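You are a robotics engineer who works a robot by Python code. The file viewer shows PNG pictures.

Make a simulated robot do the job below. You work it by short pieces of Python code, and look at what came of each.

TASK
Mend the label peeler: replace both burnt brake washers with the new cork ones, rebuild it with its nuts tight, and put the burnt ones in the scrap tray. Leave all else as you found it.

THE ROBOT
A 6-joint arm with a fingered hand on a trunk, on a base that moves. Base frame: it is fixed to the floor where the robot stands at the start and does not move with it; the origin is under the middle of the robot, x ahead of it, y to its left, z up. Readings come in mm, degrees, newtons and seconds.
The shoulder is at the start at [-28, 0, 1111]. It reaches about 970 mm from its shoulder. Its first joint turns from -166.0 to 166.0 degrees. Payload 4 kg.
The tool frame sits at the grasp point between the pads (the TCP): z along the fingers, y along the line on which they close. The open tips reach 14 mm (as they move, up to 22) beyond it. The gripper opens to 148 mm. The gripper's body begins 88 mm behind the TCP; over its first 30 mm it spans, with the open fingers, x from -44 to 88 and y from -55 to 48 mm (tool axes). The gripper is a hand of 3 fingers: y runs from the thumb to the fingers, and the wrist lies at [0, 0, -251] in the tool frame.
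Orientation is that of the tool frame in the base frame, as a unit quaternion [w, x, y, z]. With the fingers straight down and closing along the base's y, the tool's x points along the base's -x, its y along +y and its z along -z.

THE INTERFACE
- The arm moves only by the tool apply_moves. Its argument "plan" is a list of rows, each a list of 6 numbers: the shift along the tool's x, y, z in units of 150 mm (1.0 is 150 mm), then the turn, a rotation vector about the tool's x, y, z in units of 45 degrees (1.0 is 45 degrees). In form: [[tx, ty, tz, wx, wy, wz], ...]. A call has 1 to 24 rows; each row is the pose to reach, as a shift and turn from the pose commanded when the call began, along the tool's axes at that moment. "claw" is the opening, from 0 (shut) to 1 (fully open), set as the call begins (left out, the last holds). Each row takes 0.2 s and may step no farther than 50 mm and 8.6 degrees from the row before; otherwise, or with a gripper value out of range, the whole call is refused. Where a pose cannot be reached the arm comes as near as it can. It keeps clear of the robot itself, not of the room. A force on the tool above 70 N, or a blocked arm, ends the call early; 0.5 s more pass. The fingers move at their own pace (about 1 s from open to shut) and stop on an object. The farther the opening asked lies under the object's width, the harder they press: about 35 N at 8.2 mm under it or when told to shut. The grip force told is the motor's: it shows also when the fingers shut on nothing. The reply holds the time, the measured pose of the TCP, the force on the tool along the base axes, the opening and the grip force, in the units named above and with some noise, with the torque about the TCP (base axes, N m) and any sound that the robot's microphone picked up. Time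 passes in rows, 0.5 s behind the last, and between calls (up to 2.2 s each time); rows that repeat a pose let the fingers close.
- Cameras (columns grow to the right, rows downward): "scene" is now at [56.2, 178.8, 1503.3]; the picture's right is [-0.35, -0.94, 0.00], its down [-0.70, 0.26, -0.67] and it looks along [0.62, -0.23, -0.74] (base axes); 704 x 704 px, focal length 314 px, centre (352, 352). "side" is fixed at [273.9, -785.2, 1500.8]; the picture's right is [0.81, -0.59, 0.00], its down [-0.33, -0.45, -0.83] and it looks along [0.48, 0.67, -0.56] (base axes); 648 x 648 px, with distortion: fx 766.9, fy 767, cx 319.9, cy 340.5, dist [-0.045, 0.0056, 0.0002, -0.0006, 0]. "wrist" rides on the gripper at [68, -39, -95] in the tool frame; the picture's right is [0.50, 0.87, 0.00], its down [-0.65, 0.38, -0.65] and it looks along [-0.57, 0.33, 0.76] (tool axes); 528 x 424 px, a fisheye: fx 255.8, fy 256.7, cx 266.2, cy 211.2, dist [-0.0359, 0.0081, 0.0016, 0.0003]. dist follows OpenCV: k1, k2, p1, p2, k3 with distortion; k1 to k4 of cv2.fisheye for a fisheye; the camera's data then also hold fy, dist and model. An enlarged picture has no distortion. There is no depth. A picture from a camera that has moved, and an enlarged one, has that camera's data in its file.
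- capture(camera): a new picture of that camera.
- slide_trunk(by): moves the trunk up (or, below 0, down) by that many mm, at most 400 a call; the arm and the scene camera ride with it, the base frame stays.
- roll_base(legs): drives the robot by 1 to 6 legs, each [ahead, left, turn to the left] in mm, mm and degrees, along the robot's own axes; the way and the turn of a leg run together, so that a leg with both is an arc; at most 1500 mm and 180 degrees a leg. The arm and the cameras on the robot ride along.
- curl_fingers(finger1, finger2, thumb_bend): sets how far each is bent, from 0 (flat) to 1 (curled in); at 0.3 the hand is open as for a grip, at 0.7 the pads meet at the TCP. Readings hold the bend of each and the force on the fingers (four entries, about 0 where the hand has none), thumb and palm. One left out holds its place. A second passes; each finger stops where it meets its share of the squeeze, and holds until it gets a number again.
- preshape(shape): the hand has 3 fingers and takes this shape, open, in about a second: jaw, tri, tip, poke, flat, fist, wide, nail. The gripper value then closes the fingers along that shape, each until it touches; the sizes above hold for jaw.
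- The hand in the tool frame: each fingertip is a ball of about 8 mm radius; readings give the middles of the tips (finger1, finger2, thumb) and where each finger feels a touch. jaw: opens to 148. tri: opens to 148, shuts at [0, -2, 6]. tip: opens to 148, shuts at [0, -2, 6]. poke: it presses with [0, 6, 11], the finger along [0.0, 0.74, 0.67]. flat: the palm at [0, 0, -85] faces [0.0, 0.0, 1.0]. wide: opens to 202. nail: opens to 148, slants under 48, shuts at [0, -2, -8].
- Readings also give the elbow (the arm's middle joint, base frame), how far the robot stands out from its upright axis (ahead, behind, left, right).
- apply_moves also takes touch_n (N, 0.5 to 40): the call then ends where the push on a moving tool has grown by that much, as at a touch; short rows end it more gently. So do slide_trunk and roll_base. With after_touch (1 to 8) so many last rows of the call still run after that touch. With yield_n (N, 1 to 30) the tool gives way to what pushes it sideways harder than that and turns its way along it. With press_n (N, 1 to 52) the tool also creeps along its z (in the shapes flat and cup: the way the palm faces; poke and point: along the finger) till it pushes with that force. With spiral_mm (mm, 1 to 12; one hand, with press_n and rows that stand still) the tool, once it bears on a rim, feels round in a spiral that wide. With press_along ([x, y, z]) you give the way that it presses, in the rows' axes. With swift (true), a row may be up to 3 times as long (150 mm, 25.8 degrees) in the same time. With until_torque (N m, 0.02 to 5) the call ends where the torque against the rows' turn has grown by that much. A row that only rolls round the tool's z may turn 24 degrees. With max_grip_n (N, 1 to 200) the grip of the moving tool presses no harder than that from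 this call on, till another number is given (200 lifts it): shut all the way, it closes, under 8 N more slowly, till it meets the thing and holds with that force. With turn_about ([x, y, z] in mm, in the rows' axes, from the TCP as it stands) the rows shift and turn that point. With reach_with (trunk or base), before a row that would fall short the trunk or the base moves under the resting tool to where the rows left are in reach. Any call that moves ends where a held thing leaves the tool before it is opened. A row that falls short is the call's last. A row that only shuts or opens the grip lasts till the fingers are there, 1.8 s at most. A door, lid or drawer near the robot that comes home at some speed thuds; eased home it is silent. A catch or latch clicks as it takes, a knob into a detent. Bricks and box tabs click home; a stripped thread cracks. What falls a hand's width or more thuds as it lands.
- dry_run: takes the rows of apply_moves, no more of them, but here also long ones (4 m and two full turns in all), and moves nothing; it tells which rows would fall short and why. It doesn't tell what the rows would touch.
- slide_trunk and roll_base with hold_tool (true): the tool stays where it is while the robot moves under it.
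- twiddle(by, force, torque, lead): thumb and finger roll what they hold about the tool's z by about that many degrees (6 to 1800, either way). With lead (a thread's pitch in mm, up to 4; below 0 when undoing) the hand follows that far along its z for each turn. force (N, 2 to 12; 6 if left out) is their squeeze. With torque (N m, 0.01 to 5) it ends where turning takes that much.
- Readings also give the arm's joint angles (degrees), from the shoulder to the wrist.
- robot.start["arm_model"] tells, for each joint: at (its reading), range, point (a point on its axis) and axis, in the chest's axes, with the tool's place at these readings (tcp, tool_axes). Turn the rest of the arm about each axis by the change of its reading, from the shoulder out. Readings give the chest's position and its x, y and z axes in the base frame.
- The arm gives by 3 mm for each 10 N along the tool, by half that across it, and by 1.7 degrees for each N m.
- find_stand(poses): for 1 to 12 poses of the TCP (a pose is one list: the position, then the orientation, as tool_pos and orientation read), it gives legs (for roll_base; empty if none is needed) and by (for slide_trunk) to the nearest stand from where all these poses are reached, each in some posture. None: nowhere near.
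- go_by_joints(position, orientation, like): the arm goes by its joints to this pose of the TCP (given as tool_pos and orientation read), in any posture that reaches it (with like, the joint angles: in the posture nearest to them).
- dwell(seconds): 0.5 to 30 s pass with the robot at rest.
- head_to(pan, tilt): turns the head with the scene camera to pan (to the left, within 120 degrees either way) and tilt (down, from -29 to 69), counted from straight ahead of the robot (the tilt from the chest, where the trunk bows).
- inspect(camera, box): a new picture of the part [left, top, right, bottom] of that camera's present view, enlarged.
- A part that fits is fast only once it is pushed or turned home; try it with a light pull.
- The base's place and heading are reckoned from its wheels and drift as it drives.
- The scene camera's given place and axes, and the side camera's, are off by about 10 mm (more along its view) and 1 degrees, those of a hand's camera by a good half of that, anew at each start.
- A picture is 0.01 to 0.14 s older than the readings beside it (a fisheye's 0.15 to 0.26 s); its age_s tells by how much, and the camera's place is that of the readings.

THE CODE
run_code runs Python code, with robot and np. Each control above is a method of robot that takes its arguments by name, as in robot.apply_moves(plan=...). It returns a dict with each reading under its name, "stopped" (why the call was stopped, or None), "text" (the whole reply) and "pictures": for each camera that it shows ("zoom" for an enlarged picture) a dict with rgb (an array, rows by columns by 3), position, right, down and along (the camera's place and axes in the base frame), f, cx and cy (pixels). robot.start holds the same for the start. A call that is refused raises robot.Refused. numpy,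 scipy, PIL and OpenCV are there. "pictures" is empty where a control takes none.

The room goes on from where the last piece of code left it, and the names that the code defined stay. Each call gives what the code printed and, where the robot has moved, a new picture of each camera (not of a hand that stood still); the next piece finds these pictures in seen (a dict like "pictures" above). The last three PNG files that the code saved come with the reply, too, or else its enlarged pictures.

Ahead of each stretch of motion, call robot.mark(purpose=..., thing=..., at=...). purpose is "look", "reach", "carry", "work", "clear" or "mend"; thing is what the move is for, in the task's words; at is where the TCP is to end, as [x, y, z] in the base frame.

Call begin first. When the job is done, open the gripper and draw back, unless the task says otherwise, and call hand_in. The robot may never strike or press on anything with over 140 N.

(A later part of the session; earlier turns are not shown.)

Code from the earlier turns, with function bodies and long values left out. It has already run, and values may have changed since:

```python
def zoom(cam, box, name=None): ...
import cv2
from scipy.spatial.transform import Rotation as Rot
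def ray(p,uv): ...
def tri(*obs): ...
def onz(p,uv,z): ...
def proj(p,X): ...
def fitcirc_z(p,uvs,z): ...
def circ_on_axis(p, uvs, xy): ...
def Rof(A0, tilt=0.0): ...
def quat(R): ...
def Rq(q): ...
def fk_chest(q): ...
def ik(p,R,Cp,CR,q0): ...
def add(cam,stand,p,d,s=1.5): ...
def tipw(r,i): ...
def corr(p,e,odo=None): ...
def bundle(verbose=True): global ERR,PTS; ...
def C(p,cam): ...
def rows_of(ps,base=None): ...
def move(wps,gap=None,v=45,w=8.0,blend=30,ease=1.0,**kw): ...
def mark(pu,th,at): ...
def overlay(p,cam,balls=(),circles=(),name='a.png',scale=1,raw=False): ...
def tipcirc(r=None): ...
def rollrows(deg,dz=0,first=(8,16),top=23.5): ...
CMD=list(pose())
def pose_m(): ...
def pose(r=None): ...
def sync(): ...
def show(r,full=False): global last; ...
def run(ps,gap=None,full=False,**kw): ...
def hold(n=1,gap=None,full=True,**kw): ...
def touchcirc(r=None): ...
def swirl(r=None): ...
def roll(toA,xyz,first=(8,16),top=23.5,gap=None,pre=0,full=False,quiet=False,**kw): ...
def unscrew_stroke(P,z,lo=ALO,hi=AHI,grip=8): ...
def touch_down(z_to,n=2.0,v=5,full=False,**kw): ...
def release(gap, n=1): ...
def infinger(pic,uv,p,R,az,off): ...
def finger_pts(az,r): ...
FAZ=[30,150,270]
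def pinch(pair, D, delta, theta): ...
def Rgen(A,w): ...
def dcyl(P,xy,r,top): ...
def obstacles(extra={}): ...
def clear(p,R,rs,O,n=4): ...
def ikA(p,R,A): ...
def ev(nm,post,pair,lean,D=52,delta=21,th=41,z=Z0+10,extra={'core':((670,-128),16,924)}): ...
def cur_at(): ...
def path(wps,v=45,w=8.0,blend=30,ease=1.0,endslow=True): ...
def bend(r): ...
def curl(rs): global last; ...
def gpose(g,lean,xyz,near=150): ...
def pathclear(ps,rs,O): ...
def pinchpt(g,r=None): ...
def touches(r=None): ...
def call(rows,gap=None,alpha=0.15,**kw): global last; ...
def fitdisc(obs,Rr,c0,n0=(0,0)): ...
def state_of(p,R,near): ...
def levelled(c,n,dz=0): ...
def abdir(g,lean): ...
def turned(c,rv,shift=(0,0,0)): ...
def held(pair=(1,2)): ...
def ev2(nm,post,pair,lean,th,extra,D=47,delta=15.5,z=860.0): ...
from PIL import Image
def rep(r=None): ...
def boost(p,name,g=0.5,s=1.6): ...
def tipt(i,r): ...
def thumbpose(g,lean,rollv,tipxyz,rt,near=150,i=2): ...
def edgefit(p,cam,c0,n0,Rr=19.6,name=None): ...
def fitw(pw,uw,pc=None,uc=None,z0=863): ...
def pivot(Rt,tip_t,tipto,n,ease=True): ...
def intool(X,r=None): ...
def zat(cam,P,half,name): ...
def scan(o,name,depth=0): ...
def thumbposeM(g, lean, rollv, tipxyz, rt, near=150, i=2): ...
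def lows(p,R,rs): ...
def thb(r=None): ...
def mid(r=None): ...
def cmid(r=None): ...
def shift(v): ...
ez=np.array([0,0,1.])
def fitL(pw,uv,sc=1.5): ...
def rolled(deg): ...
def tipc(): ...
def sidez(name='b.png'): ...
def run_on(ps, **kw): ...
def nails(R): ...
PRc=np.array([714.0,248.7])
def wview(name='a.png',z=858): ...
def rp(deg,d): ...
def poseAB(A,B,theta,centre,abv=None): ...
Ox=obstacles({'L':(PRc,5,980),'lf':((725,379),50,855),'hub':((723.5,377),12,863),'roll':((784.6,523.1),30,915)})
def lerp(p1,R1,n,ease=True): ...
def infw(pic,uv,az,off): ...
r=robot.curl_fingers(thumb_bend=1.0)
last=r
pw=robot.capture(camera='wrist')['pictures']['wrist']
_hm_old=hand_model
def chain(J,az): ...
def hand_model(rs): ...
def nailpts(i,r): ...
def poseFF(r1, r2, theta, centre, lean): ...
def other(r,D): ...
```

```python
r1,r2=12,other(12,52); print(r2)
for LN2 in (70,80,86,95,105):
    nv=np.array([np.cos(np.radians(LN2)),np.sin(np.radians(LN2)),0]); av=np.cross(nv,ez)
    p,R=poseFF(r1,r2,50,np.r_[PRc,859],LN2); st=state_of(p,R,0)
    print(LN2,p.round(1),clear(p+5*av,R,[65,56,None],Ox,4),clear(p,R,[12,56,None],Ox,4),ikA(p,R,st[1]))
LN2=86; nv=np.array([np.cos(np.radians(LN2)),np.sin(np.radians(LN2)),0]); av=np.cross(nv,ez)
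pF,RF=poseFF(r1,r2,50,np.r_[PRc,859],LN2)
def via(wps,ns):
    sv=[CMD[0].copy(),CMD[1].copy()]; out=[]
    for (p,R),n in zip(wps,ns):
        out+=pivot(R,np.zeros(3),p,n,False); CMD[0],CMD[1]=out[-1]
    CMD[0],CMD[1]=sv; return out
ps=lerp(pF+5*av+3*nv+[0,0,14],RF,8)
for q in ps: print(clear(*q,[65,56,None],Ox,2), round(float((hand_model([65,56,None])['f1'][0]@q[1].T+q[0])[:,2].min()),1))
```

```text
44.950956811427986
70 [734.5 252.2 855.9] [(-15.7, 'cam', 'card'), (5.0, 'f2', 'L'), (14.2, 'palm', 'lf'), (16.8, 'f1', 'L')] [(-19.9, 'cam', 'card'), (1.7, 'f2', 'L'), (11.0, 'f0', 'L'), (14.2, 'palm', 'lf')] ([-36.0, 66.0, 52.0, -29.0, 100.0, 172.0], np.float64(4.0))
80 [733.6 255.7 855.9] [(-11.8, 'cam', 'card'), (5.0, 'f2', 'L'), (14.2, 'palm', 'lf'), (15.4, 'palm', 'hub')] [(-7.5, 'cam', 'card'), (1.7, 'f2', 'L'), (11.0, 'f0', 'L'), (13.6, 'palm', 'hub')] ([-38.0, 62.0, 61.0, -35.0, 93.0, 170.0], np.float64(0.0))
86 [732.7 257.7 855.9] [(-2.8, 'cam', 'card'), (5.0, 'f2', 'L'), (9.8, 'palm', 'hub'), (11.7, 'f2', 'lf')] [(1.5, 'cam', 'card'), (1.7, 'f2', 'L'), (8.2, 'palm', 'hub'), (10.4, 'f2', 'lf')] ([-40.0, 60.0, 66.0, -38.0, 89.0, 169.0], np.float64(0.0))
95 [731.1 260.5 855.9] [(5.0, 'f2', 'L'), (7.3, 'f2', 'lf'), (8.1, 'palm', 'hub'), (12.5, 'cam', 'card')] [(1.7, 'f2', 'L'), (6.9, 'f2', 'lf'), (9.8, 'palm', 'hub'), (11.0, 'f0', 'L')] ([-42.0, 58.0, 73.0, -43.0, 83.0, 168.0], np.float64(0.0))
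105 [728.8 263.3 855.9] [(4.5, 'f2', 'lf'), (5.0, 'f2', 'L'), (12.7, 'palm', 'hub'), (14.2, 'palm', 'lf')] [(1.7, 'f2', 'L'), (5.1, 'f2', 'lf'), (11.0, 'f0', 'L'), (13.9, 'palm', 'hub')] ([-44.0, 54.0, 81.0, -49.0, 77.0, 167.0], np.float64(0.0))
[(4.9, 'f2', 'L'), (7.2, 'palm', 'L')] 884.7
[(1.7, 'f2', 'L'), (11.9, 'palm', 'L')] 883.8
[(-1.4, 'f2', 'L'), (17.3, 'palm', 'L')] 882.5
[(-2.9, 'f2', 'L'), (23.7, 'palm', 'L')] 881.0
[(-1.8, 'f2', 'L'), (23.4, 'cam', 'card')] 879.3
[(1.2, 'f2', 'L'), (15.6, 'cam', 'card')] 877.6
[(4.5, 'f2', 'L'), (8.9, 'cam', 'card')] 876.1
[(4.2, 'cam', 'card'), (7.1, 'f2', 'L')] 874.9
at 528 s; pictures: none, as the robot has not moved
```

```python
Ox=obstacles({'L':(PRc,5,980),'lf':((725,379),50,846),'lf2':((735,400),30,856),'hub':((723.5,377),12,863),'roll':((784.6,523.1),30,915),'uf':((657.7,534.2),50,838),'ufh':((657.7,534.2),12,852),'nut':((766.5,410.3),14,851)})
LN2=97; nv=np.array([np.cos(np.radians(LN2)),np.sin(np.radians(LN2)),0]); av=np.cross(nv,ez)
pF,RF=poseFF(r1,r2,50,np.r_[PRc,859],LN2)
ps=lerp(pF+5*av+3*nv+[0,0,12],RF,9)
ps=[(p+np.sin(np.pi*min(1,(k+1)/9)**0.8)*11*nv,R) for k,(p,R) in enumerate(ps)]
for q in ps: print(clear(*q,[65,56,None],Ox,2))
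d=robot.dry_run(plan=rows_of([ps[-1],(pF,RF),(pF+[0,0,135],RF),(pF+[-80,135,135],RF),(pF+[-80,135,-16],RF)])); print(d['text'])
for dp in ([0,0,0],[0,0,135],[-80,135,135],[-80,135,-16]): print(ikA(pF+dp,RF,0),clear(pF+dp,RF,[12,45,None],Ox,3))
assert pathclear(ps,[65,56,None],Ox)[0]>3
mark('reach','burnt brake washer (left)',ps[-1][0])
r=run(ps,full=True)
zoom('side',[90,170,250,330],'c.png')
```

```text
[(9.1, 'f2', 'L'), (12.4, 'palm', 'L')]
[(9.8, 'f2', 'L'), (19.8, 'palm', 'L')]
[(10.0, 'f2', 'L'), (24.5, 'f1', 'plate')]
[(9.7, 'f2', 'L'), (28.6, 'f1', 'plate')]
[(9.3, 'f2', 'L'), (31.1, 'f2', 'lf')]
[(8.8, 'f2', 'L'), (27.5, 'f2', 'lf')]
[(8.3, 'f2', 'L'), (24.8, 'f2', 'lf')]
[(7.8, 'f2', 'L'), (20.2, 'f1', 'L')]
[(7.1, 'f2', 'L'), (16.9, 'f1', 'L')]
every row is in reach
fingertips at the last pose, as now bent (base frame): [[699.0, 366.0, 874.0], [598.0, 378.0, 844.0], [643.0, 399.0, 875.0]]
([-42.0, 57.0, 75.0, -44.0, 82.0, 168.0], np.float64(0.0)) [(1.7, 'f2', 'L'), (10.6, 'palm', 'hub'), (11.0, 'f0', 'L')]
([-44.0, 43.0, 77.0, -43.0, 91.0, 160.0], np.float64(0.0)) [(15.4, 'f0', 'L'), (15.4, 'f1', 'L'), (28.3, 'f2', 'L')]
([-57.0, 53.0, 60.0, -36.0, 104.0, 165.0], np.float64(0.0)) [(79.1, 'f1', 'plate'), (95.8, 'f0', 'plate'), (114.2, 'cam', 'roll')]
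([-55.0, 68.0, 56.0, -36.0, 95.0, 171.0], np.float64(0.0)) [(2.6, 'f0', 'lf'), (15.2, 'palm', 'uf'), (16.8, 'f2', 'uf')]
t 530.4 stop None pos [736.0, 265.4, 868.6] cmd [735.4 264.8 868. ] F [0.3, 0.2, 0.3] T [0.02, 0.03, -0.01] gap 59.0 ff [0.1, 0.0, 0.0, 0.0] j7 166.3
  bend [0.39, 0.44, 1.0] tips [[56.5, 33.1, 6.1], [-48.8, 27.8, 5.6], [-0.3, 27.0, -40.8]] touch None q [-42.4, 56.0, 0.0, 73.9, -43.7, 83.3, 166.3]
at 530 s; pictures: scene, wrist, side, c.png
```

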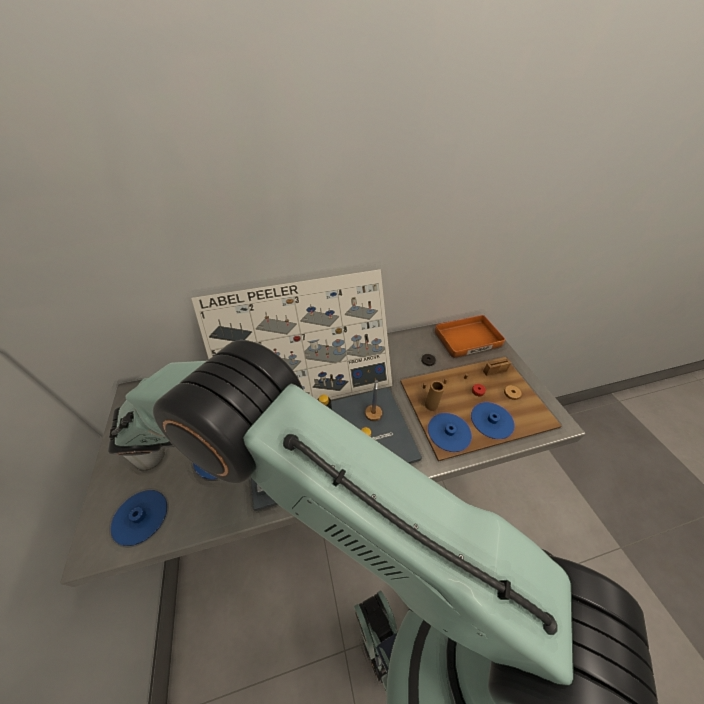

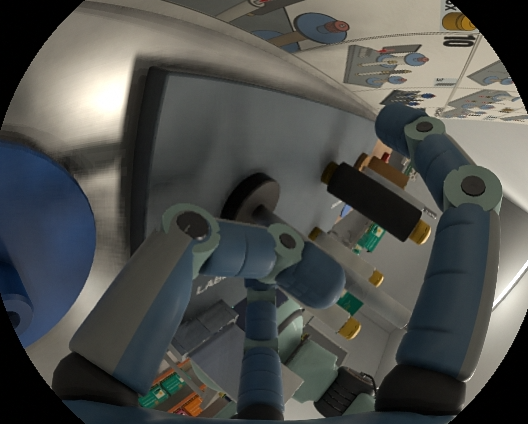

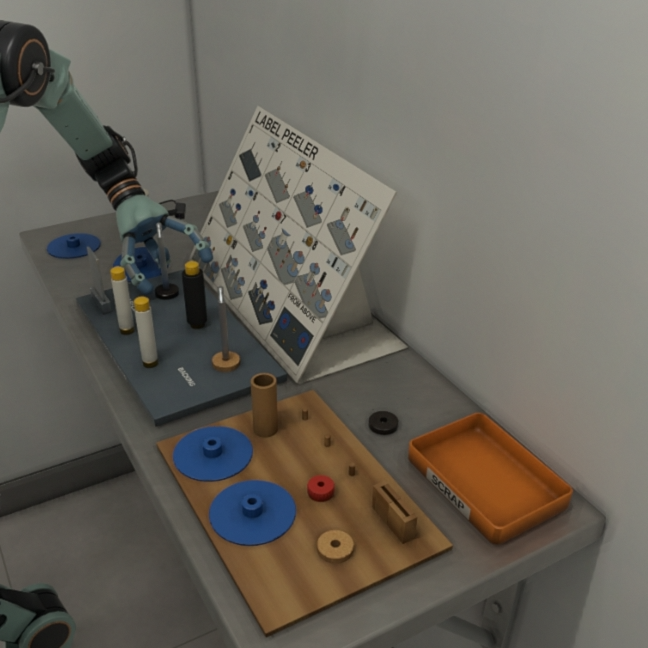

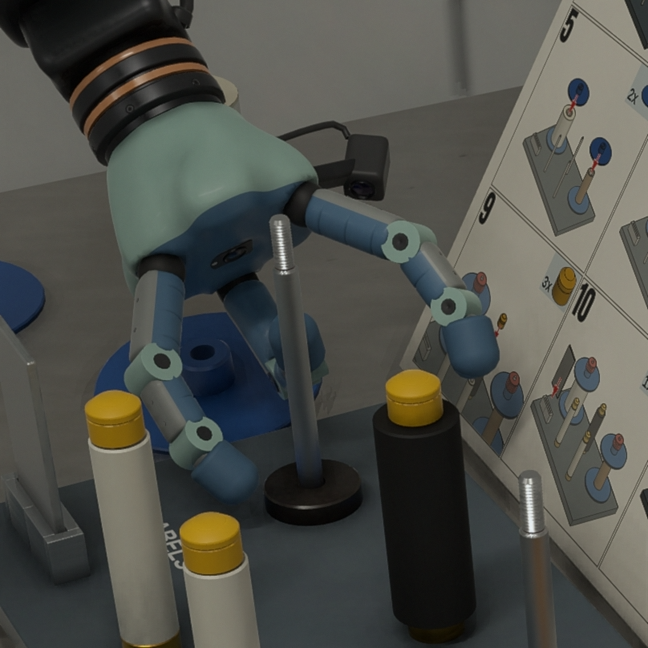

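```python
ab,nl=av.copy(),nv.copy()
def rp2(r=None):
    r=r or last; p,R=pose(r); B=np.c_[ab,nl,ez]; O=np.r_[PRc,0]; F=np.array(r['contact_force'])@B
    s=f"t {r['clock']} F(ab,nl,z) {F.round(1)} ff {[r['finger forces'][i] for i in (0,1,4)]} dz(meas-cmd) {p[2]-CMD[0][2]:.1f}"
    if r.get('mean force') is not None: s+=f" meanF {(np.array(r['mean force'])@B).round(1)}"
    print(s); al=[None]*3
    for i in range(3):
        t=np.array(r['fingertips'][i]); T=(r.get('touch') or [None]*3)[i]
        if i==2 and T is None: continue
        s=f"   f{i} r {np.hypot(*t[:2]):.1f} z_t {t[2]} at {((p+R@t-O)@B).round(1)}"
        if T is not None:
            d=(R@(np.array(T)-t))@B; al[i]=np.degrees(np.arcsin(-d[2]/np.linalg.norm(d))); s+=f" touch d {d.round(1)} |d| {np.linalg.norm(d):.1f} alpha {al[i]:.0f}"
        print(s)
    print('   D %.1f'%np.linalg.norm(np.array(r['fingertips'][0])-r['fingertips'][1])); return al
mark('reach','burnt brake washer (left)',pF+5*av)
last=curl([12,None,None]); rp2()
r=run([shift([0,0,0])],alpha=0) if np.hypot(*last['fingertips'][0][:2])>16 else last
rp2()
p0,_=pose(); tgt=pF+5*av
r=run([(np.r_[tgt[:2],z],RF) for z in (864,861,859,857.5,856,854.5,853)],touch_n=2,alpha=0); rp2()
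zoom('side',[112,230,220,338],'c.png'); zat('wrist',[*PRc,858],80,'a.png')
```

```text
t 531.7 stop None pos [736.3, 265.6, 868.3] cmd [735.4 264.8 868. ] F [0.3, 0.2, 1.2] T [0.02, 0.01, -0.02] gap 44.4 ff [0.0, 0.1, 0.1, 0.1] j7 166.3
  bend [0.52, 0.44, 1.0] tips [[35.4, 20.7, 9.3], [-48.8, 27.8, 5.6], [-0.2, 27.6, -37.7]] touch None q [-42.4, 56.1, 0.0, 73.8, -43.7, 83.3, 166.3]
  r [41.  56.2 27.6]
t 531.7 F(ab,nl,z) [0.3 0.2 1.2] ff [0.0, 0.1, 0.1] dz(meas-cmd) 0.3 meanF [-0.2  0.1 -0.1]
   f0 r 41.0 z_t 9.3 at [ 51.1 -13.  885.9]
   f1 r 56.2 z_t 5.6 at [-30.9   2.8 872.9]
   D 84.6
t 532.4 stop None pos [736.3, 265.6, 868.3] cmd [735.4 264.8 868. ] F [0.9, -0.2, 0.1] T [0.01, 0.02, -0.01] gap 38.6 ff [0.0, 0.0, 0.0, 0.1] j7 166.3
t 532.4 F(ab,nl,z) [ 0.9 -0.3  0.1] ff [0.0, 0.0, 0.0] dz(meas-cmd) 0.3 meanF [ 0.  -0.4 -0.3]
   f0 r 24.5 z_t 8.7 at [ 40.6  -4.4 876.6]
   f1 r 56.2 z_t 5.6 at [-30.9   2.8 872.9]
   D 72.0
t 534.3 stop stopped in row 7: the force on the tool changed by as much as was asked; the commanded pose now lies on the row's line, as far along as the tool got pos [737.3, 261.5, 856.1] cmd [735.6 261.7 856.1] F [0.9, 1.0, 4.9] T [-0.08, -0.05, 0.01] gap 36.4 ff [3.9, 0.0, 0.0, 0.0] j7 166.9
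t 534.3 F(ab,nl,z) [1.  0.9 4.9] ff [3.9, 0.0, 0.0] dz(meas-cmd) 0.0
   f0 r 13.3 z_t 7.0 at [ 34.1  -1.5 858.8] touch d [ 2.8 -4.8 -8.4] |d| 10.1 alpha 56
   f1 r 56.2 z_t 5.6 at [-30.4  -1.4 860.7]
   D 64.5
at 534 s; pictures: scene, wrist, side, c.png, a.png
```

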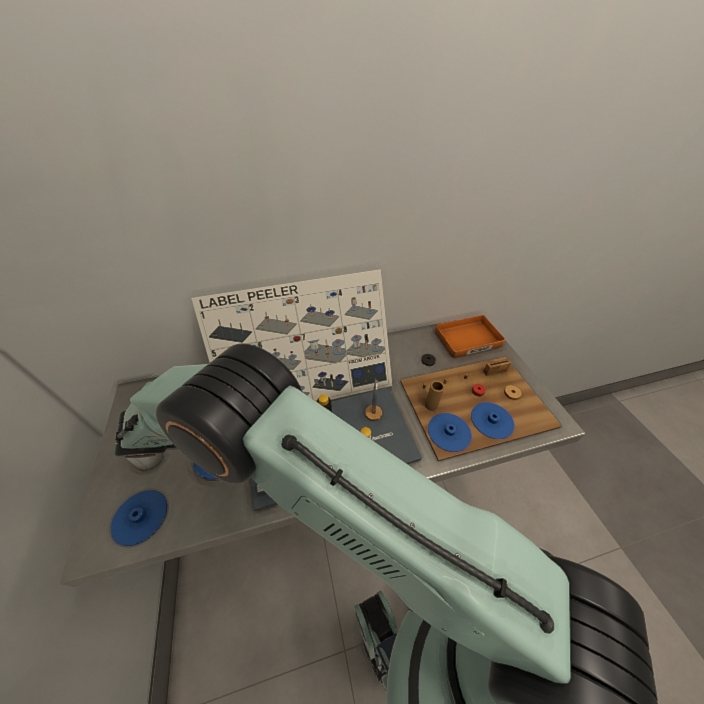

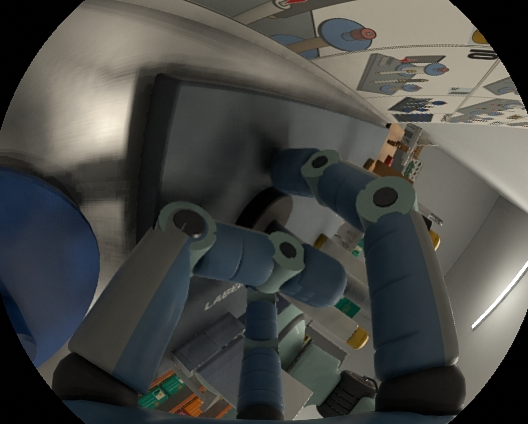

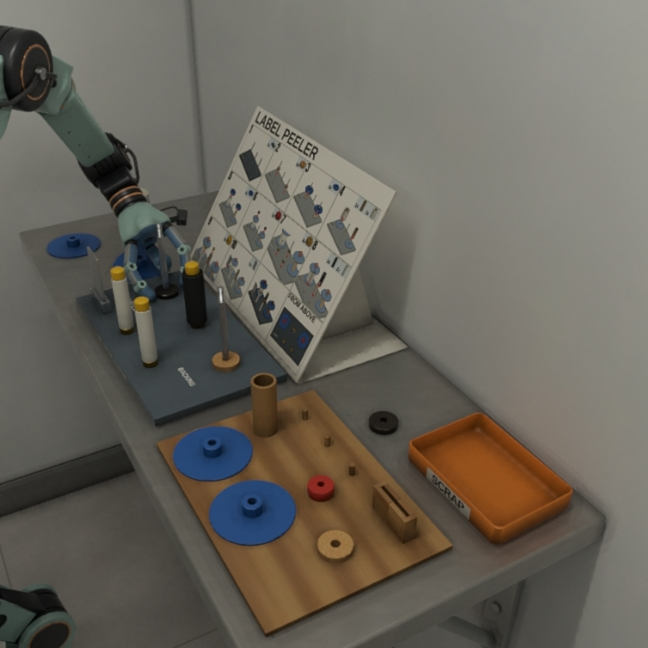

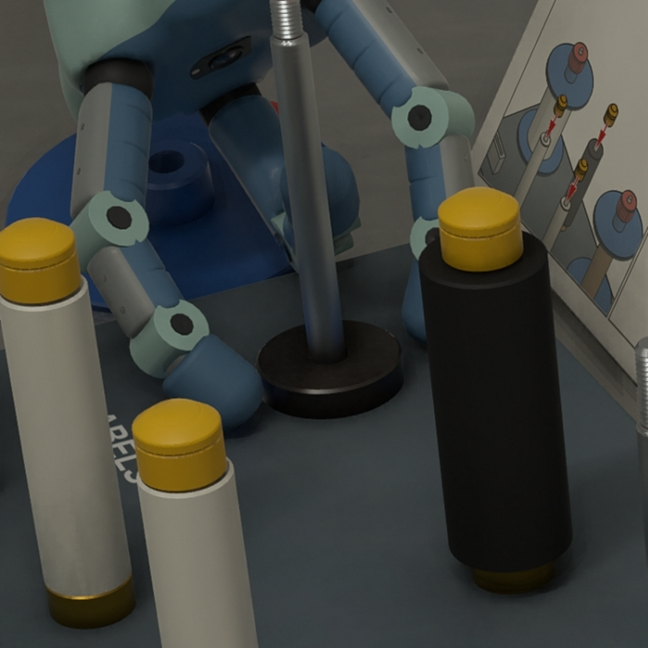

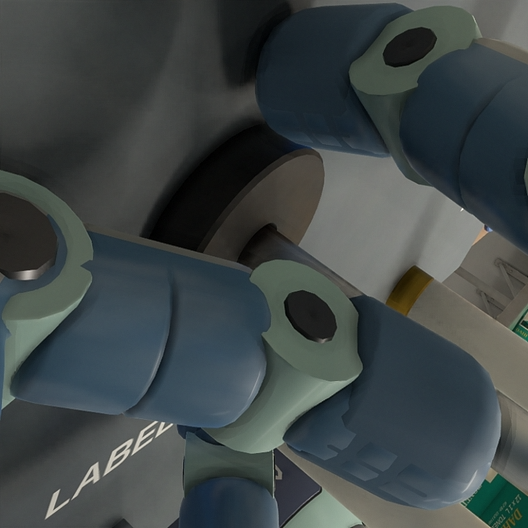

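```python
def dtool(i,r=None):
    r=r or last; d=np.array(r['touch'][i])-r['fingertips'][i]; e=np.array([np.cos(np.radians(FAZ[i])),np.sin(np.radians(FAZ[i])),0]); t=np.array([-e[1],e[0],0]); return np.array([d@e,d@t,d[2]]).round(1)
print(dtool(0), last['fingertips'], last['touch'])
p,R=pose_m(); print((nailpts(0,13)@R.T@np.c_[ab,nl,ez]).round(1),(nailpts(1,45)@R.T@np.c_[ab,nl,ez]).round(1))
print(np.degrees(Rot.from_matrix(R@RF.T).as_rotvec())@np.c_[ab,nl,ez])
pw=robot.capture(camera='wrist')['pictures']['wrist']
for off in (9,10): print('thumb pip',infw(pw,(188.5,227.5),270,off),'dip',infw(pw,(286,251),270,off),'f1 pip',infw(pw,(385,198),30,off),'dip',infw(pw,(319,162),30,off))
```

```text
[-0.6 -4.3  9.1] [[11.9, 5.9, 7.0], [-48.8, 27.8, 5.6], [-0.2, 27.6, -37.7]] [[13.5, 1.9, 16.1], None, None]
[[-2.7 -9.6 -2.7]
 [ 4.5 -5.5 -7.5]] [[-4.6 -3.9 -8.4]
 [-2.7 -9.9 -1.2]]
[ 0.12257771 -0.17953073 -0.09222863]
thumb pip [ 27.4 -43.9] dip [ -4.6 -38.2] f1 pip [ 44.6 -41.4] dip [ 30.  -10.9]
thumb pip [ 27.5 -44.8] dip [ -3.8 -39.3] f1 pip [ 44.4 -42.5] dip [ 30.1 -12.5]
at 534 s; pictures: none, as the robot has not moved
```

```python
mark('reach','burnt brake washer (left)',pose()[0]-8*ab)
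r=run([shift(a*ab+1.3*nl*min(1,-a/4)+1.6*ez) for a in (-1,-3,-5,-6.2,-7.2,-8.0,-8.8,-9.6,-10.4)],touch_n=2,max_grip_n=12,alpha=0); rp2()
last=curl([None,40,None]); rp2()
zoom('side',[112,230,220,338],'c.png'); zat('wrist',[*PRc,858],80,'a.png')
```

```text
t 536.7 stop stopped in row 9: the force on the tool changed by as much as was asked; the commanded pose now lies on the row's line, as far along as the tool got pos [728.7, 261.7, 856.9] cmd [728.6 262.2 857.7] F [4.1, 0.9, -0.5] T [-0.05, -0.05, 0.01] gap 35.6 ff [2.7, 0.0, 0.1, 0.0] j7 167.9
t 536.7 F(ab,nl,z) [ 4.2  0.4 -0.5] ff [2.7, 0.0, 0.1] dz(meas-cmd) -0.8
   f0 r 13.6 z_t 6.8 at [ 2.550e+01 -5.000e-01  8.601e+02] touch d [-6.6 -1.5 -1.5] |d| 6.9 alpha 13
   f1 r 56.2 z_t 5.6 at [-3.890e+01 -2.000e-01  8.615e+02]
   D 64.5
t 538.0 stop None pos [726.5, 260.5, 857.5] cmd [728.6 262.2 857.7] F [0.4, -0.9, 1.9] T [-0.01, 0.09, -0.01] gap 36.3 ff [3.8, 5.1, 0.1, 0.1] j7 167.8
  bend [0.67, 0.52, 1.0] tips [[12.0, 6.4, 6.8], [-35.3, 21.2, 6.0], [0.1, 28.2, -38.3]] touch [[6.9, 8.2, 9.4], [-33.5, 16.9, 10.4], None] q [-42.6, 56.1, 0.0, 76.0, -43.8, 81.8, 167.8]
  r [13.6 41.2 28.2]
t 538.0 F(ab,nl,z) [ 0.3 -0.9  1.9] ff [3.8, 5.1, 0.1] dz(meas-cmd) -0.2 meanF [ 1.6 -0.2  1. ]
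   f0 r 13.6 z_t 6.8 at [ 23.2  -1.4 860.6] touch d [-5.4 -2.  -1.6] |d| 6.0 alpha 15
   f1 r 41.2 z_t 6.0 at [-2.640e+01 -1.000e-01  8.605e+02] touch d [ 3.1 -1.1 -5.5] |d| 6.4 alpha 59
   D 49.6
at 538 s; pictures: scene, wrist, side, c.png, a.png
```

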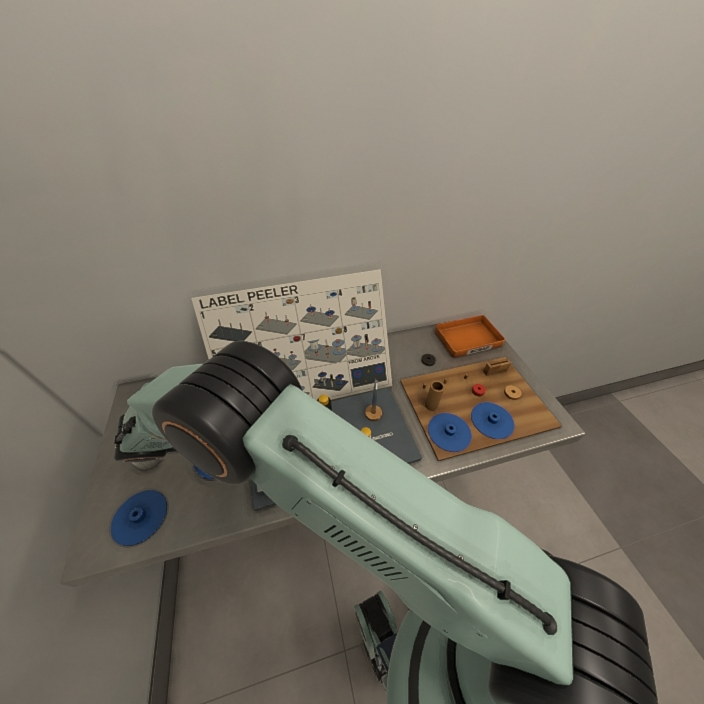

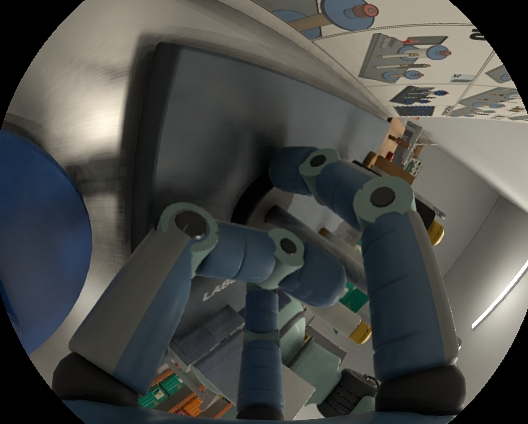

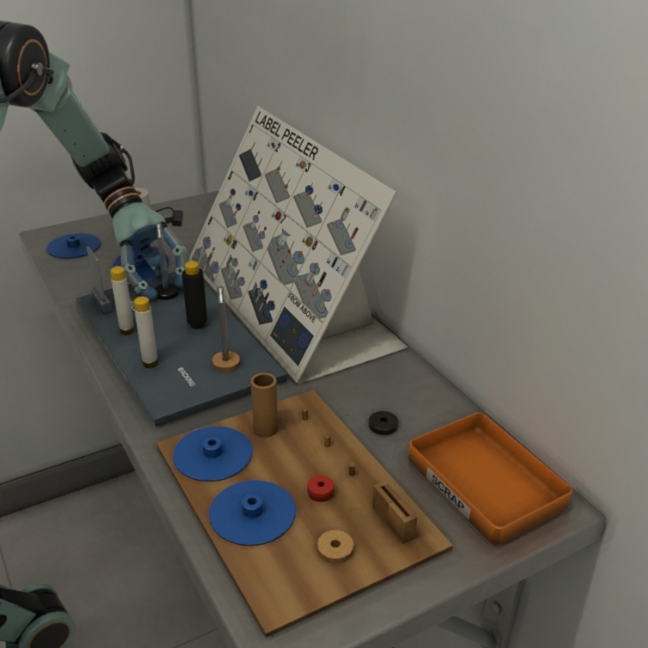

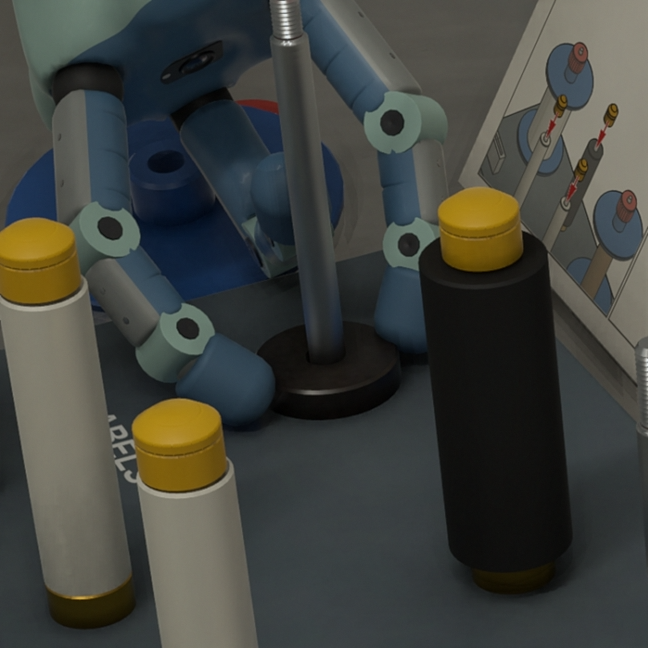

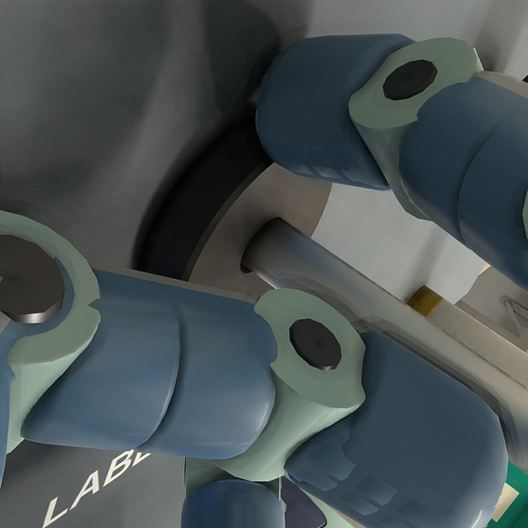

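```python
TB=np.array([-35.5,20.7,6.0]); p0,R0=pose(); tb=p0+R0@TB
mark('work','burnt brake washer (left)',p0+[0,0,-2])
ps=pivot(rolled(1.4),TB,tb+[0,0,-0.9],3); ps+= [ps[-1]]*4
r=run(ps,alpha=0); rp2()
```

```text
t 539.7 stop None pos [726.7, 261.8, 856.2] cmd [728.6 262.2 855.8] F [0.7, -0.6, 3.2] T [-0.05, 0.14, 0.03] gap 35.1 ff [3.9, 6.6, 0.0, 0.0] j7 166.0
t 539.7 F(ab,nl,z) [ 0.6 -0.7  3.2] ff [3.9, 6.6, 0.0] dz(meas-cmd) 0.4 meanF [ 0.5 -0.9  3.2]
   f0 r 15.8 z_t 6.3 at [ 23.9  -1.5 861.5] touch d [-5.5 -0.9 -1.4] |d| 5.8 alpha 14
   f1 r 41.1 z_t 4.7 at [-25.8   2.3 861. ] touch d [ 2.2 -1.7 -5. ] |d| 5.8 alpha 61
   D 49.8
at 540 s; pictures: scene, wrist, side
```

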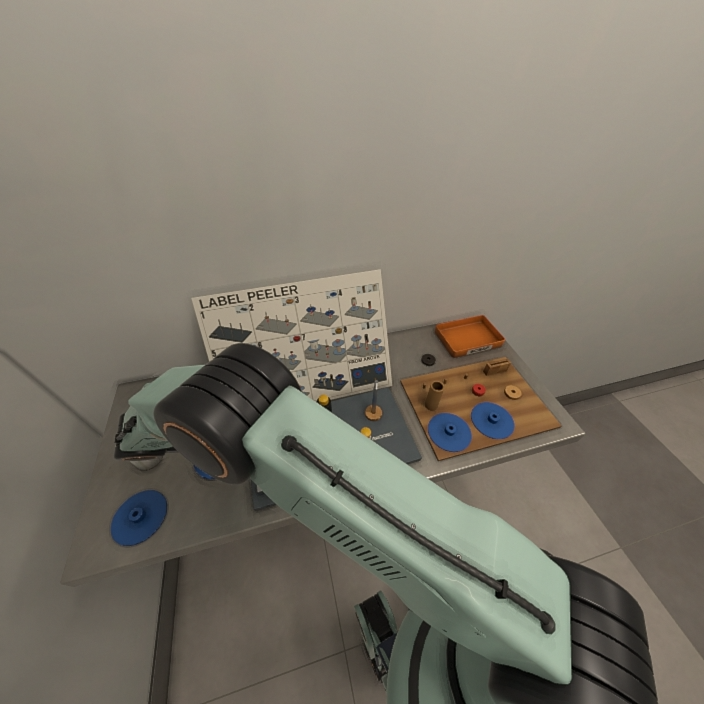

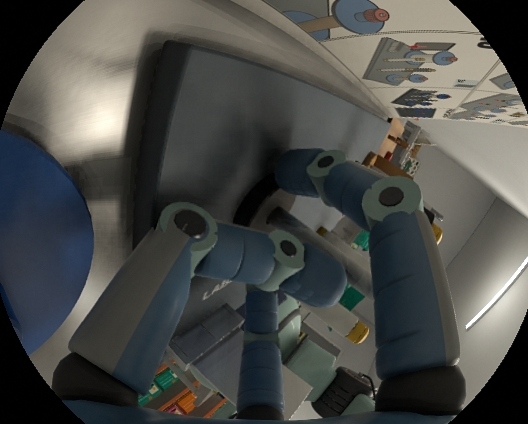

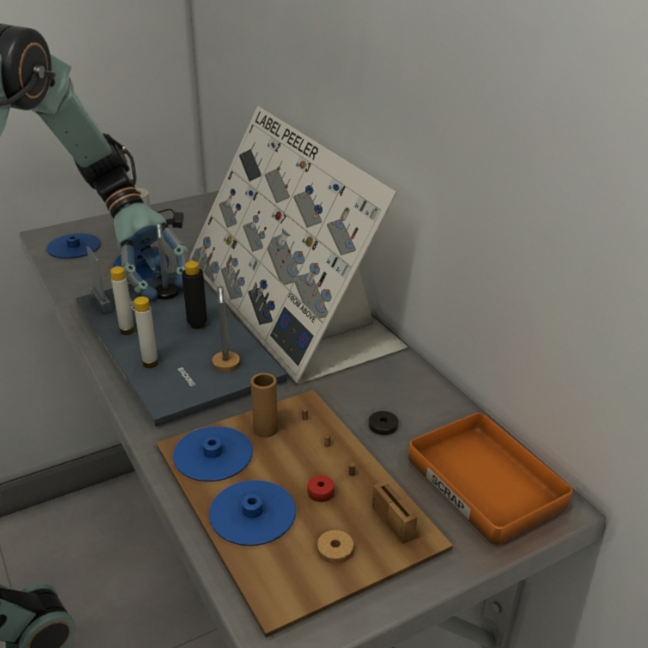

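```python
p0,R0=pose()
mark('carry','burnt brake washer (left)',p0+[0,0,100])
def ok(al,lim): return all(a is not None and a<lim for a in al[:2])
r=run([shift([0,0,z]) for z in (1,2.5,5,9,13,16)],alpha=0); al=rp2()
if ok(al,26) and not r['stopped']:
    r=run([shift([0,0,z]) for z in (4,12,22,32,40,44)],alpha=0); al=rp2()
zoom('side',[112,200,220,338],'c.png')
```

```text
t 541.3 stop stopped in row 6: the held thing left the tool; the commanded pose is now the measured one pos [727.2, 261.6, 866.4] cmd [727.2 261.6 866.4] F [-0.1, 0.1, 0.5] T [0.0, 0.02, 0.01] gap 35.1 ff [0.1, 0.1, 0.1, 0.0] j7 165.7
t 541.3 F(ab,nl,z) [-0.1  0.1  0.5] ff [0.1, 0.1, 0.1] dz(meas-cmd) 0.0
   f0 r 12.6 z_t 6.7 at [ 23.1   0.  869.1]
   f1 r 34.5 z_t 4.6 at [-19.5   4.9 867.7]
   D 42.9
at 541 s; pictures: scene, wrist, side, c.png
```

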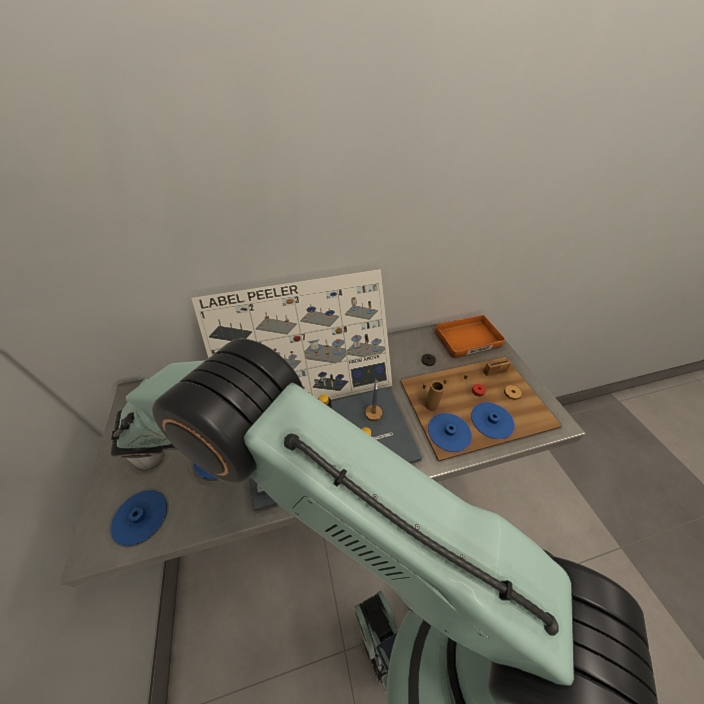

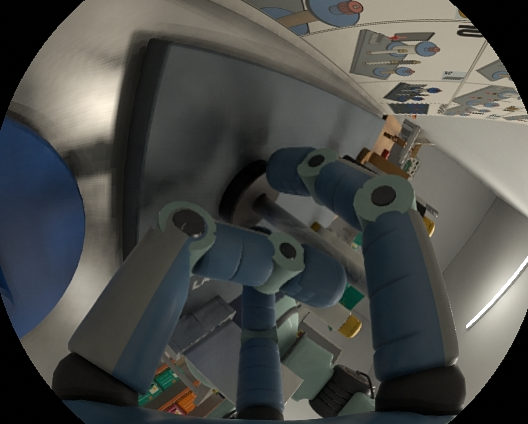

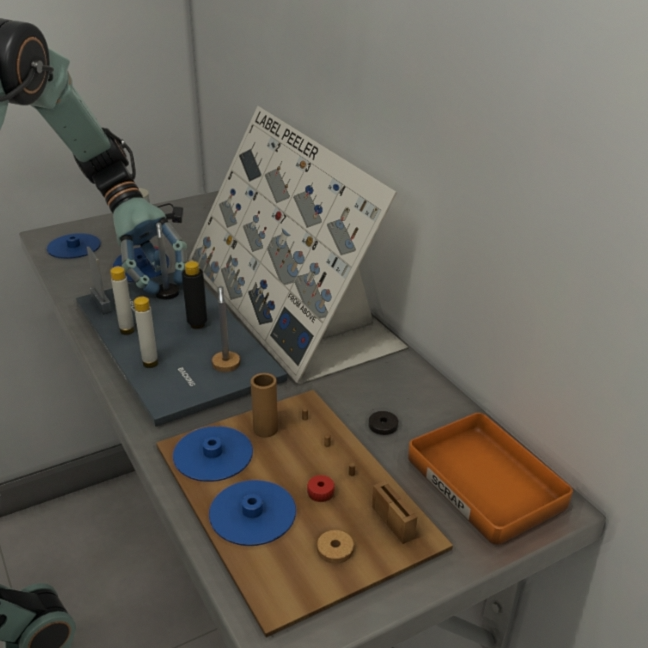

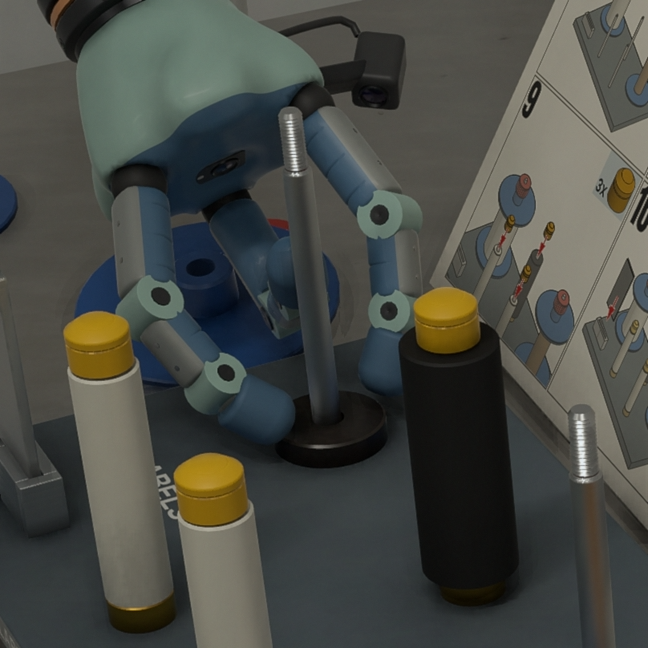

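```python
pS=np.array([728.6,262.2,856.6]); RS=R0.copy()
mark('mend','burnt brake washer (left)',pS)
last=curl([None,50,None]); rp2()
r=run([(pS+3*ab+[0,0,z],RS) for z in (6,2.5,0.5,0)],alpha=0); rp2()
r=run([(pS+a*ab,RS) for a in (1.5,0.3)],alpha=0); rp2()
```

```text
t 542.5 stop None pos [727.2, 261.6, 866.5] cmd [727.2 261.6 866.4] F [0.3, 0.1, 0.5] T [0.01, 0.0, -0.01] gap 35.8 ff [0.0, 0.0, 0.0, 0.0] j7 165.7
  bend [0.67, 0.47, 0.99] tips [[11.6, 6.9, 6.1], [-43.9, 25.3, 6.3], [-0.2, 28.1, -39.6]] touch None q [-42.5, 55.6, 0.0, 75.4, -43.0, 83.1, 165.7]
  r [13.5 50.7 28.1]
t 542.5 F(ab,nl,z) [0.3 0.1 0.5] ff [0.0, 0.0, 0.0] dz(meas-cmd) 0.1 meanF [-0.  -0.1  0.2]
   f0 r 13.5 z_t 6.1 at [ 23.6  -0.  870.1]
   f1 r 50.7 z_t 6.3 at [-3.480e+01 -2.000e-01  8.715e+02]
   D 58.5
t 543.6 stop None pos [731.1, 262.8, 856.5] cmd [731.6 262.6 856.6] F [-0.4, 0.4, 0.1] T [0.03, -0.01, -0.01] gap 35.8 ff [0.3, 0.0, 0.0, 0.0] j7 165.7
t 543.6 F(ab,nl,z) [-0.3  0.4  0.1] ff [0.3, 0.0, 0.0] dz(meas-cmd) -0.1
   f0 r 13.5 z_t 6.1 at [2.760e+01 7.000e-01 8.601e+02]
   f1 r 50.7 z_t 6.3 at [-3.080e+01  5.000e-01  8.615e+02]
   D 58.5
t 544.3 stop None pos [729.8, 262.9, 855.2] cmd [728.9 262.2 856.6] F [0.4, 0.4, -0.1] T [-0.01, 0.02, 0.03] gap 35.5 ff [0.1, 0.0, 0.0, 0.0] j7 165.9
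t 544.3 F(ab,nl,z) [ 0.4  0.3 -0.1] ff [0.1, 0.0, 0.0] dz(meas-cmd) -1.4
   f0 r 13.5 z_t 6.1 at [ 26.4   0.9 858.8]
   f1 r 50.7 z_t 6.3 at [-3.210e+01  8.000e-01  8.602e+02]
   D 58.5
at 544 s; pictures: scene, wrist, side
```

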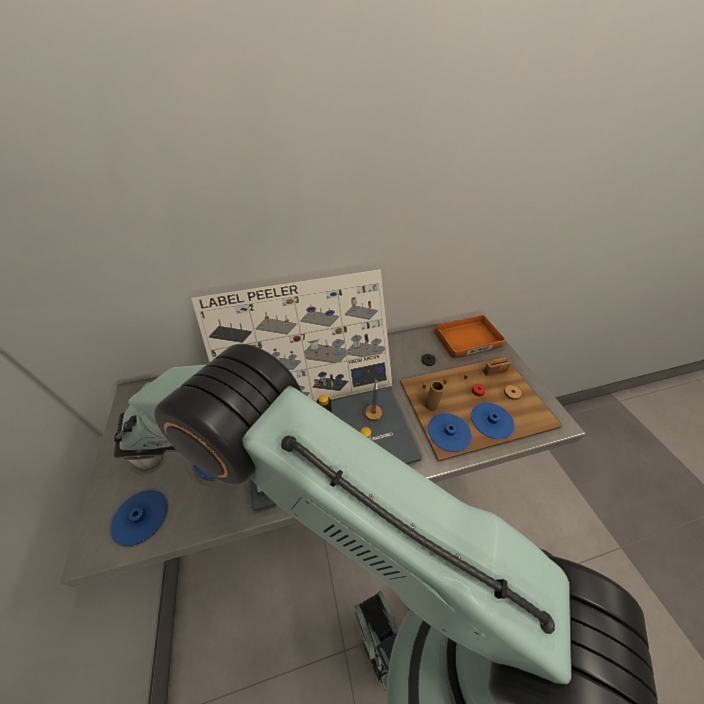

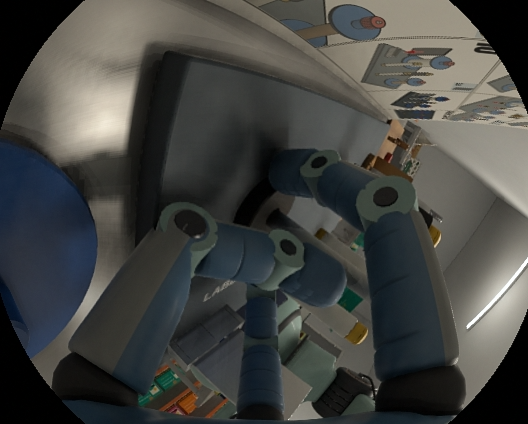

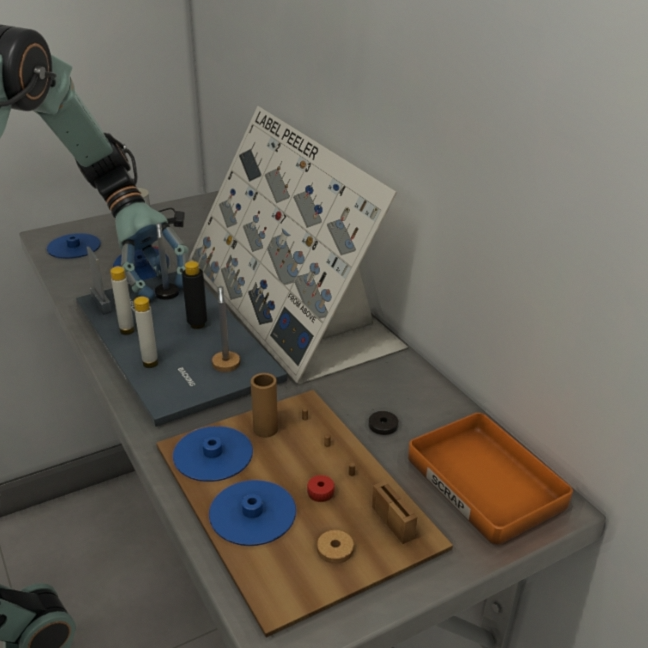

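```python
r=run([shift([0,0,-0.8]),shift([0,0,-0.8])],alpha=0); rp2()
if last['finger forces'][0]<0.6: r=run([shift([0,0,-0.6]),shift([0,0,-0.6])],alpha=0); rp2()
r=run([shift(-0.7*ab),shift(-1.3*ab),shift(-1.3*ab)],alpha=0); rp2()
```

```text
t 545.1 stop None pos [729.7, 261.7, 855.7] cmd [728.9 262.2 855.8] F [-0.6, 1.5, 3.4] T [-0.03, -0.04, 0.02] gap 35.8 ff [3.3, 0.0, 0.0, 0.1] j7 166.0
t 545.1 F(ab,nl,z) [-0.4  1.6  3.4] ff [3.3, 0.0, 0.0] dz(meas-cmd) -0.1
   f0 r 13.5 z_t 6.1 at [ 2.610e+01 -2.000e-01  8.594e+02] touch d [ 2.2 -4.6 -7.9] |d| 9.4 alpha 57
   f1 r 50.7 z_t 6.3 at [-3.230e+01 -5.000e-01  8.605e+02]
   D 58.5
t 546.2 stop None pos [728.3, 262.3, 856.6] cmd [727.6 262.1 855.8] F [1.6, 0.7, 2.3] T [-0.02, -0.04, 0.0] gap 35.4 ff [2.1, 0.1, 0.0, 0.1] j7 166.3
t 546.2 F(ab,nl,z) [1.7 0.5 2.3] ff [2.1, 0.1, 0.0] dz(meas-cmd) 0.8
   f0 r 13.4 z_t 4.4 at [ 25.1   2.1 861.1] touch d [ 2.2 -6.1 -9.4] |d| 11.4 alpha 55
   f1 r 50.7 z_t 6.3 at [-3.370e+01  4.000e-01  8.614e+02]
   D 58.8
at 546 s; pictures: scene, wrist, side
```

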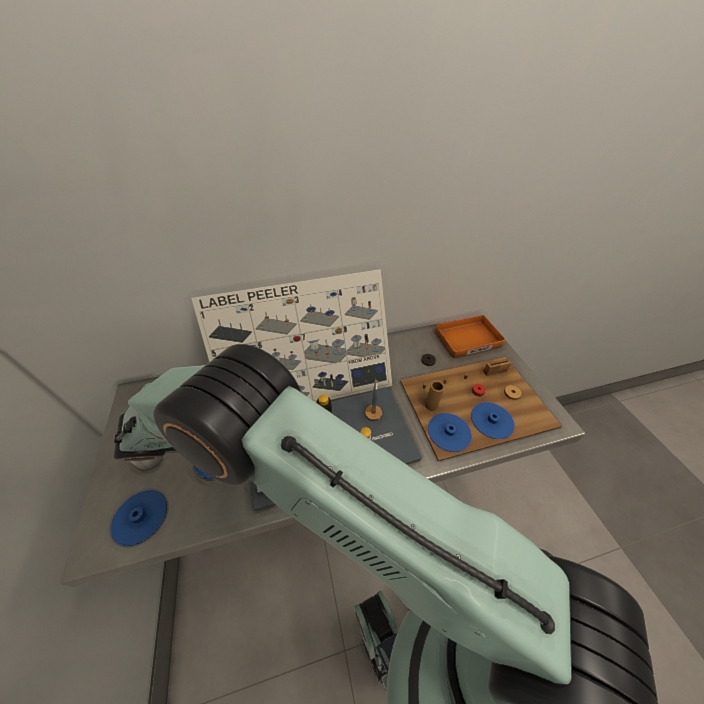

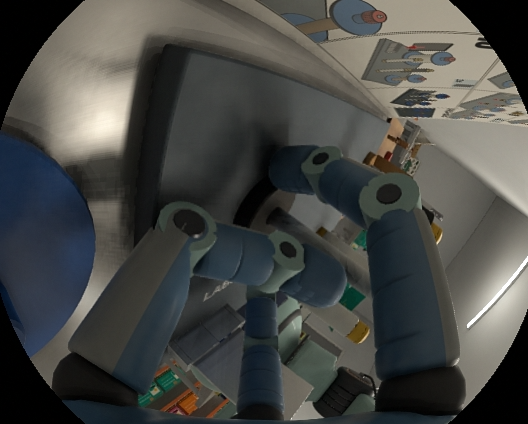

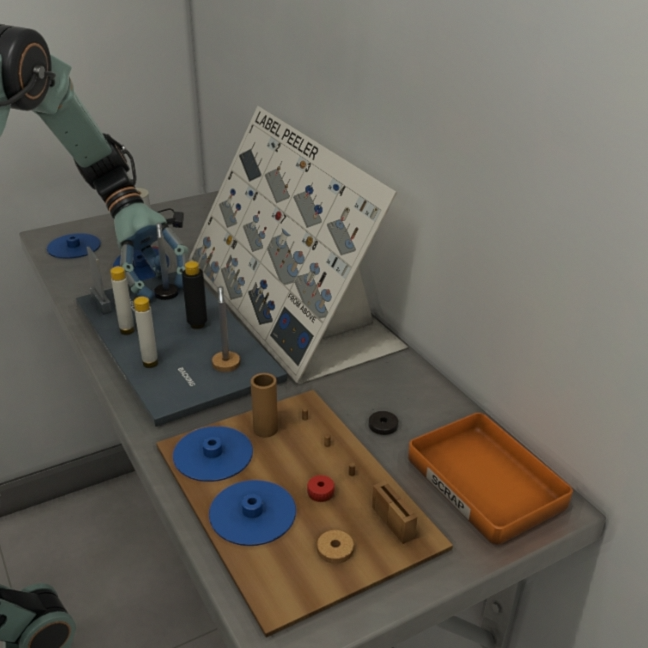

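```python
def raw(r=None):
    r=r or last; B=np.c_[ab,nl,ez]; R=pose()[1]
    s=f"t {r['clock']} cmdz {CMD[0][2]:.1f} meanF {(np.array(r.get('mean force') or r['contact_force'])@B).round(1)} ff {r['finger forces'][:2]}"
    for i in range(2):
        T=(r.get('touch') or [None]*3)[i]
        s+=f" | f{i} tip {((R@np.array(r['fingertips'][i]))@B).round(1)} touch {None if T is None else ((R@np.array(T))@B).round(1)}"
    print(s, r['stopped'] or '')
def sidecrop(): 
    z=robot.inspect(camera='side',box=[140,268,194,322])['pictures']['zoom']; return z['rgb']
last=curl([None,41,None]); raw(); ims=[sidecrop()]
mark('work','burnt brake washer (left)',pose()[0]+[0,0,5])
for k in range(5):
    r=call(rows_of([shift([0,0,1.0])]*2),alpha=0); raw(); ims.append(sidecrop())
    if r['stopped'] or min(r['finger forces'][:2])<0.5: break
ims=[cv2.resize((255*(i/255.)**0.6).astype(np.uint8),(432,432)) for i in ims]
while len(ims)<6: ims.append(ims[-1]*0)
Image.fromarray(np.vstack([np.hstack(ims[:3]),np.hstack(ims[3:])])).save('c.png')
```

```text
t 547.5 stop None pos [727.7, 263.0, 857.6] cmd [727.6 262.1 855.8] F [-0.5, -0.6, 3.5] T [-0.09, 0.06, 0.02] gap 36.2 ff [2.8, 3.4, 0.1, 0.0] j7 166.1
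  bend [0.67, 0.52, 0.99] tips [[13.3, 6.0, 6.4], [-35.0, 20.9, 7.2], [-0.1, 28.8, -38.9]] touch [[10.1, 3.9, 10.4], [-34.0, 17.6, 11.3], None] q [-42.4, 57.0, 0.0, 74.5, -43.1, 83.0, 166.1]
  r [14.6 40.8 28.8]
t 547.5 cmdz 855.8 meanF [0.2 0.5 2.8] ff [2.8, 3.4] | f0 tip [ 10.8 -11.3   3.2] touch [  8.3 -12.4  -1.6] | f1 tip [-39.8 -11.1   3. ] touch [-37.9 -12.5  -1.8] 
t 548.4 cmdz 856.8 meanF [-0.2 -0.5  1.3] ff [0.4, 1.8] | f0 tip [ 11.4 -12.4   5. ] touch [  4.  -10.9   2.8] | f1 tip [-39.3  -9.3   3.9] touch [-38.4 -13.3  -4.2]
at 548 s; pictures: scene, wrist, side, c.png
```

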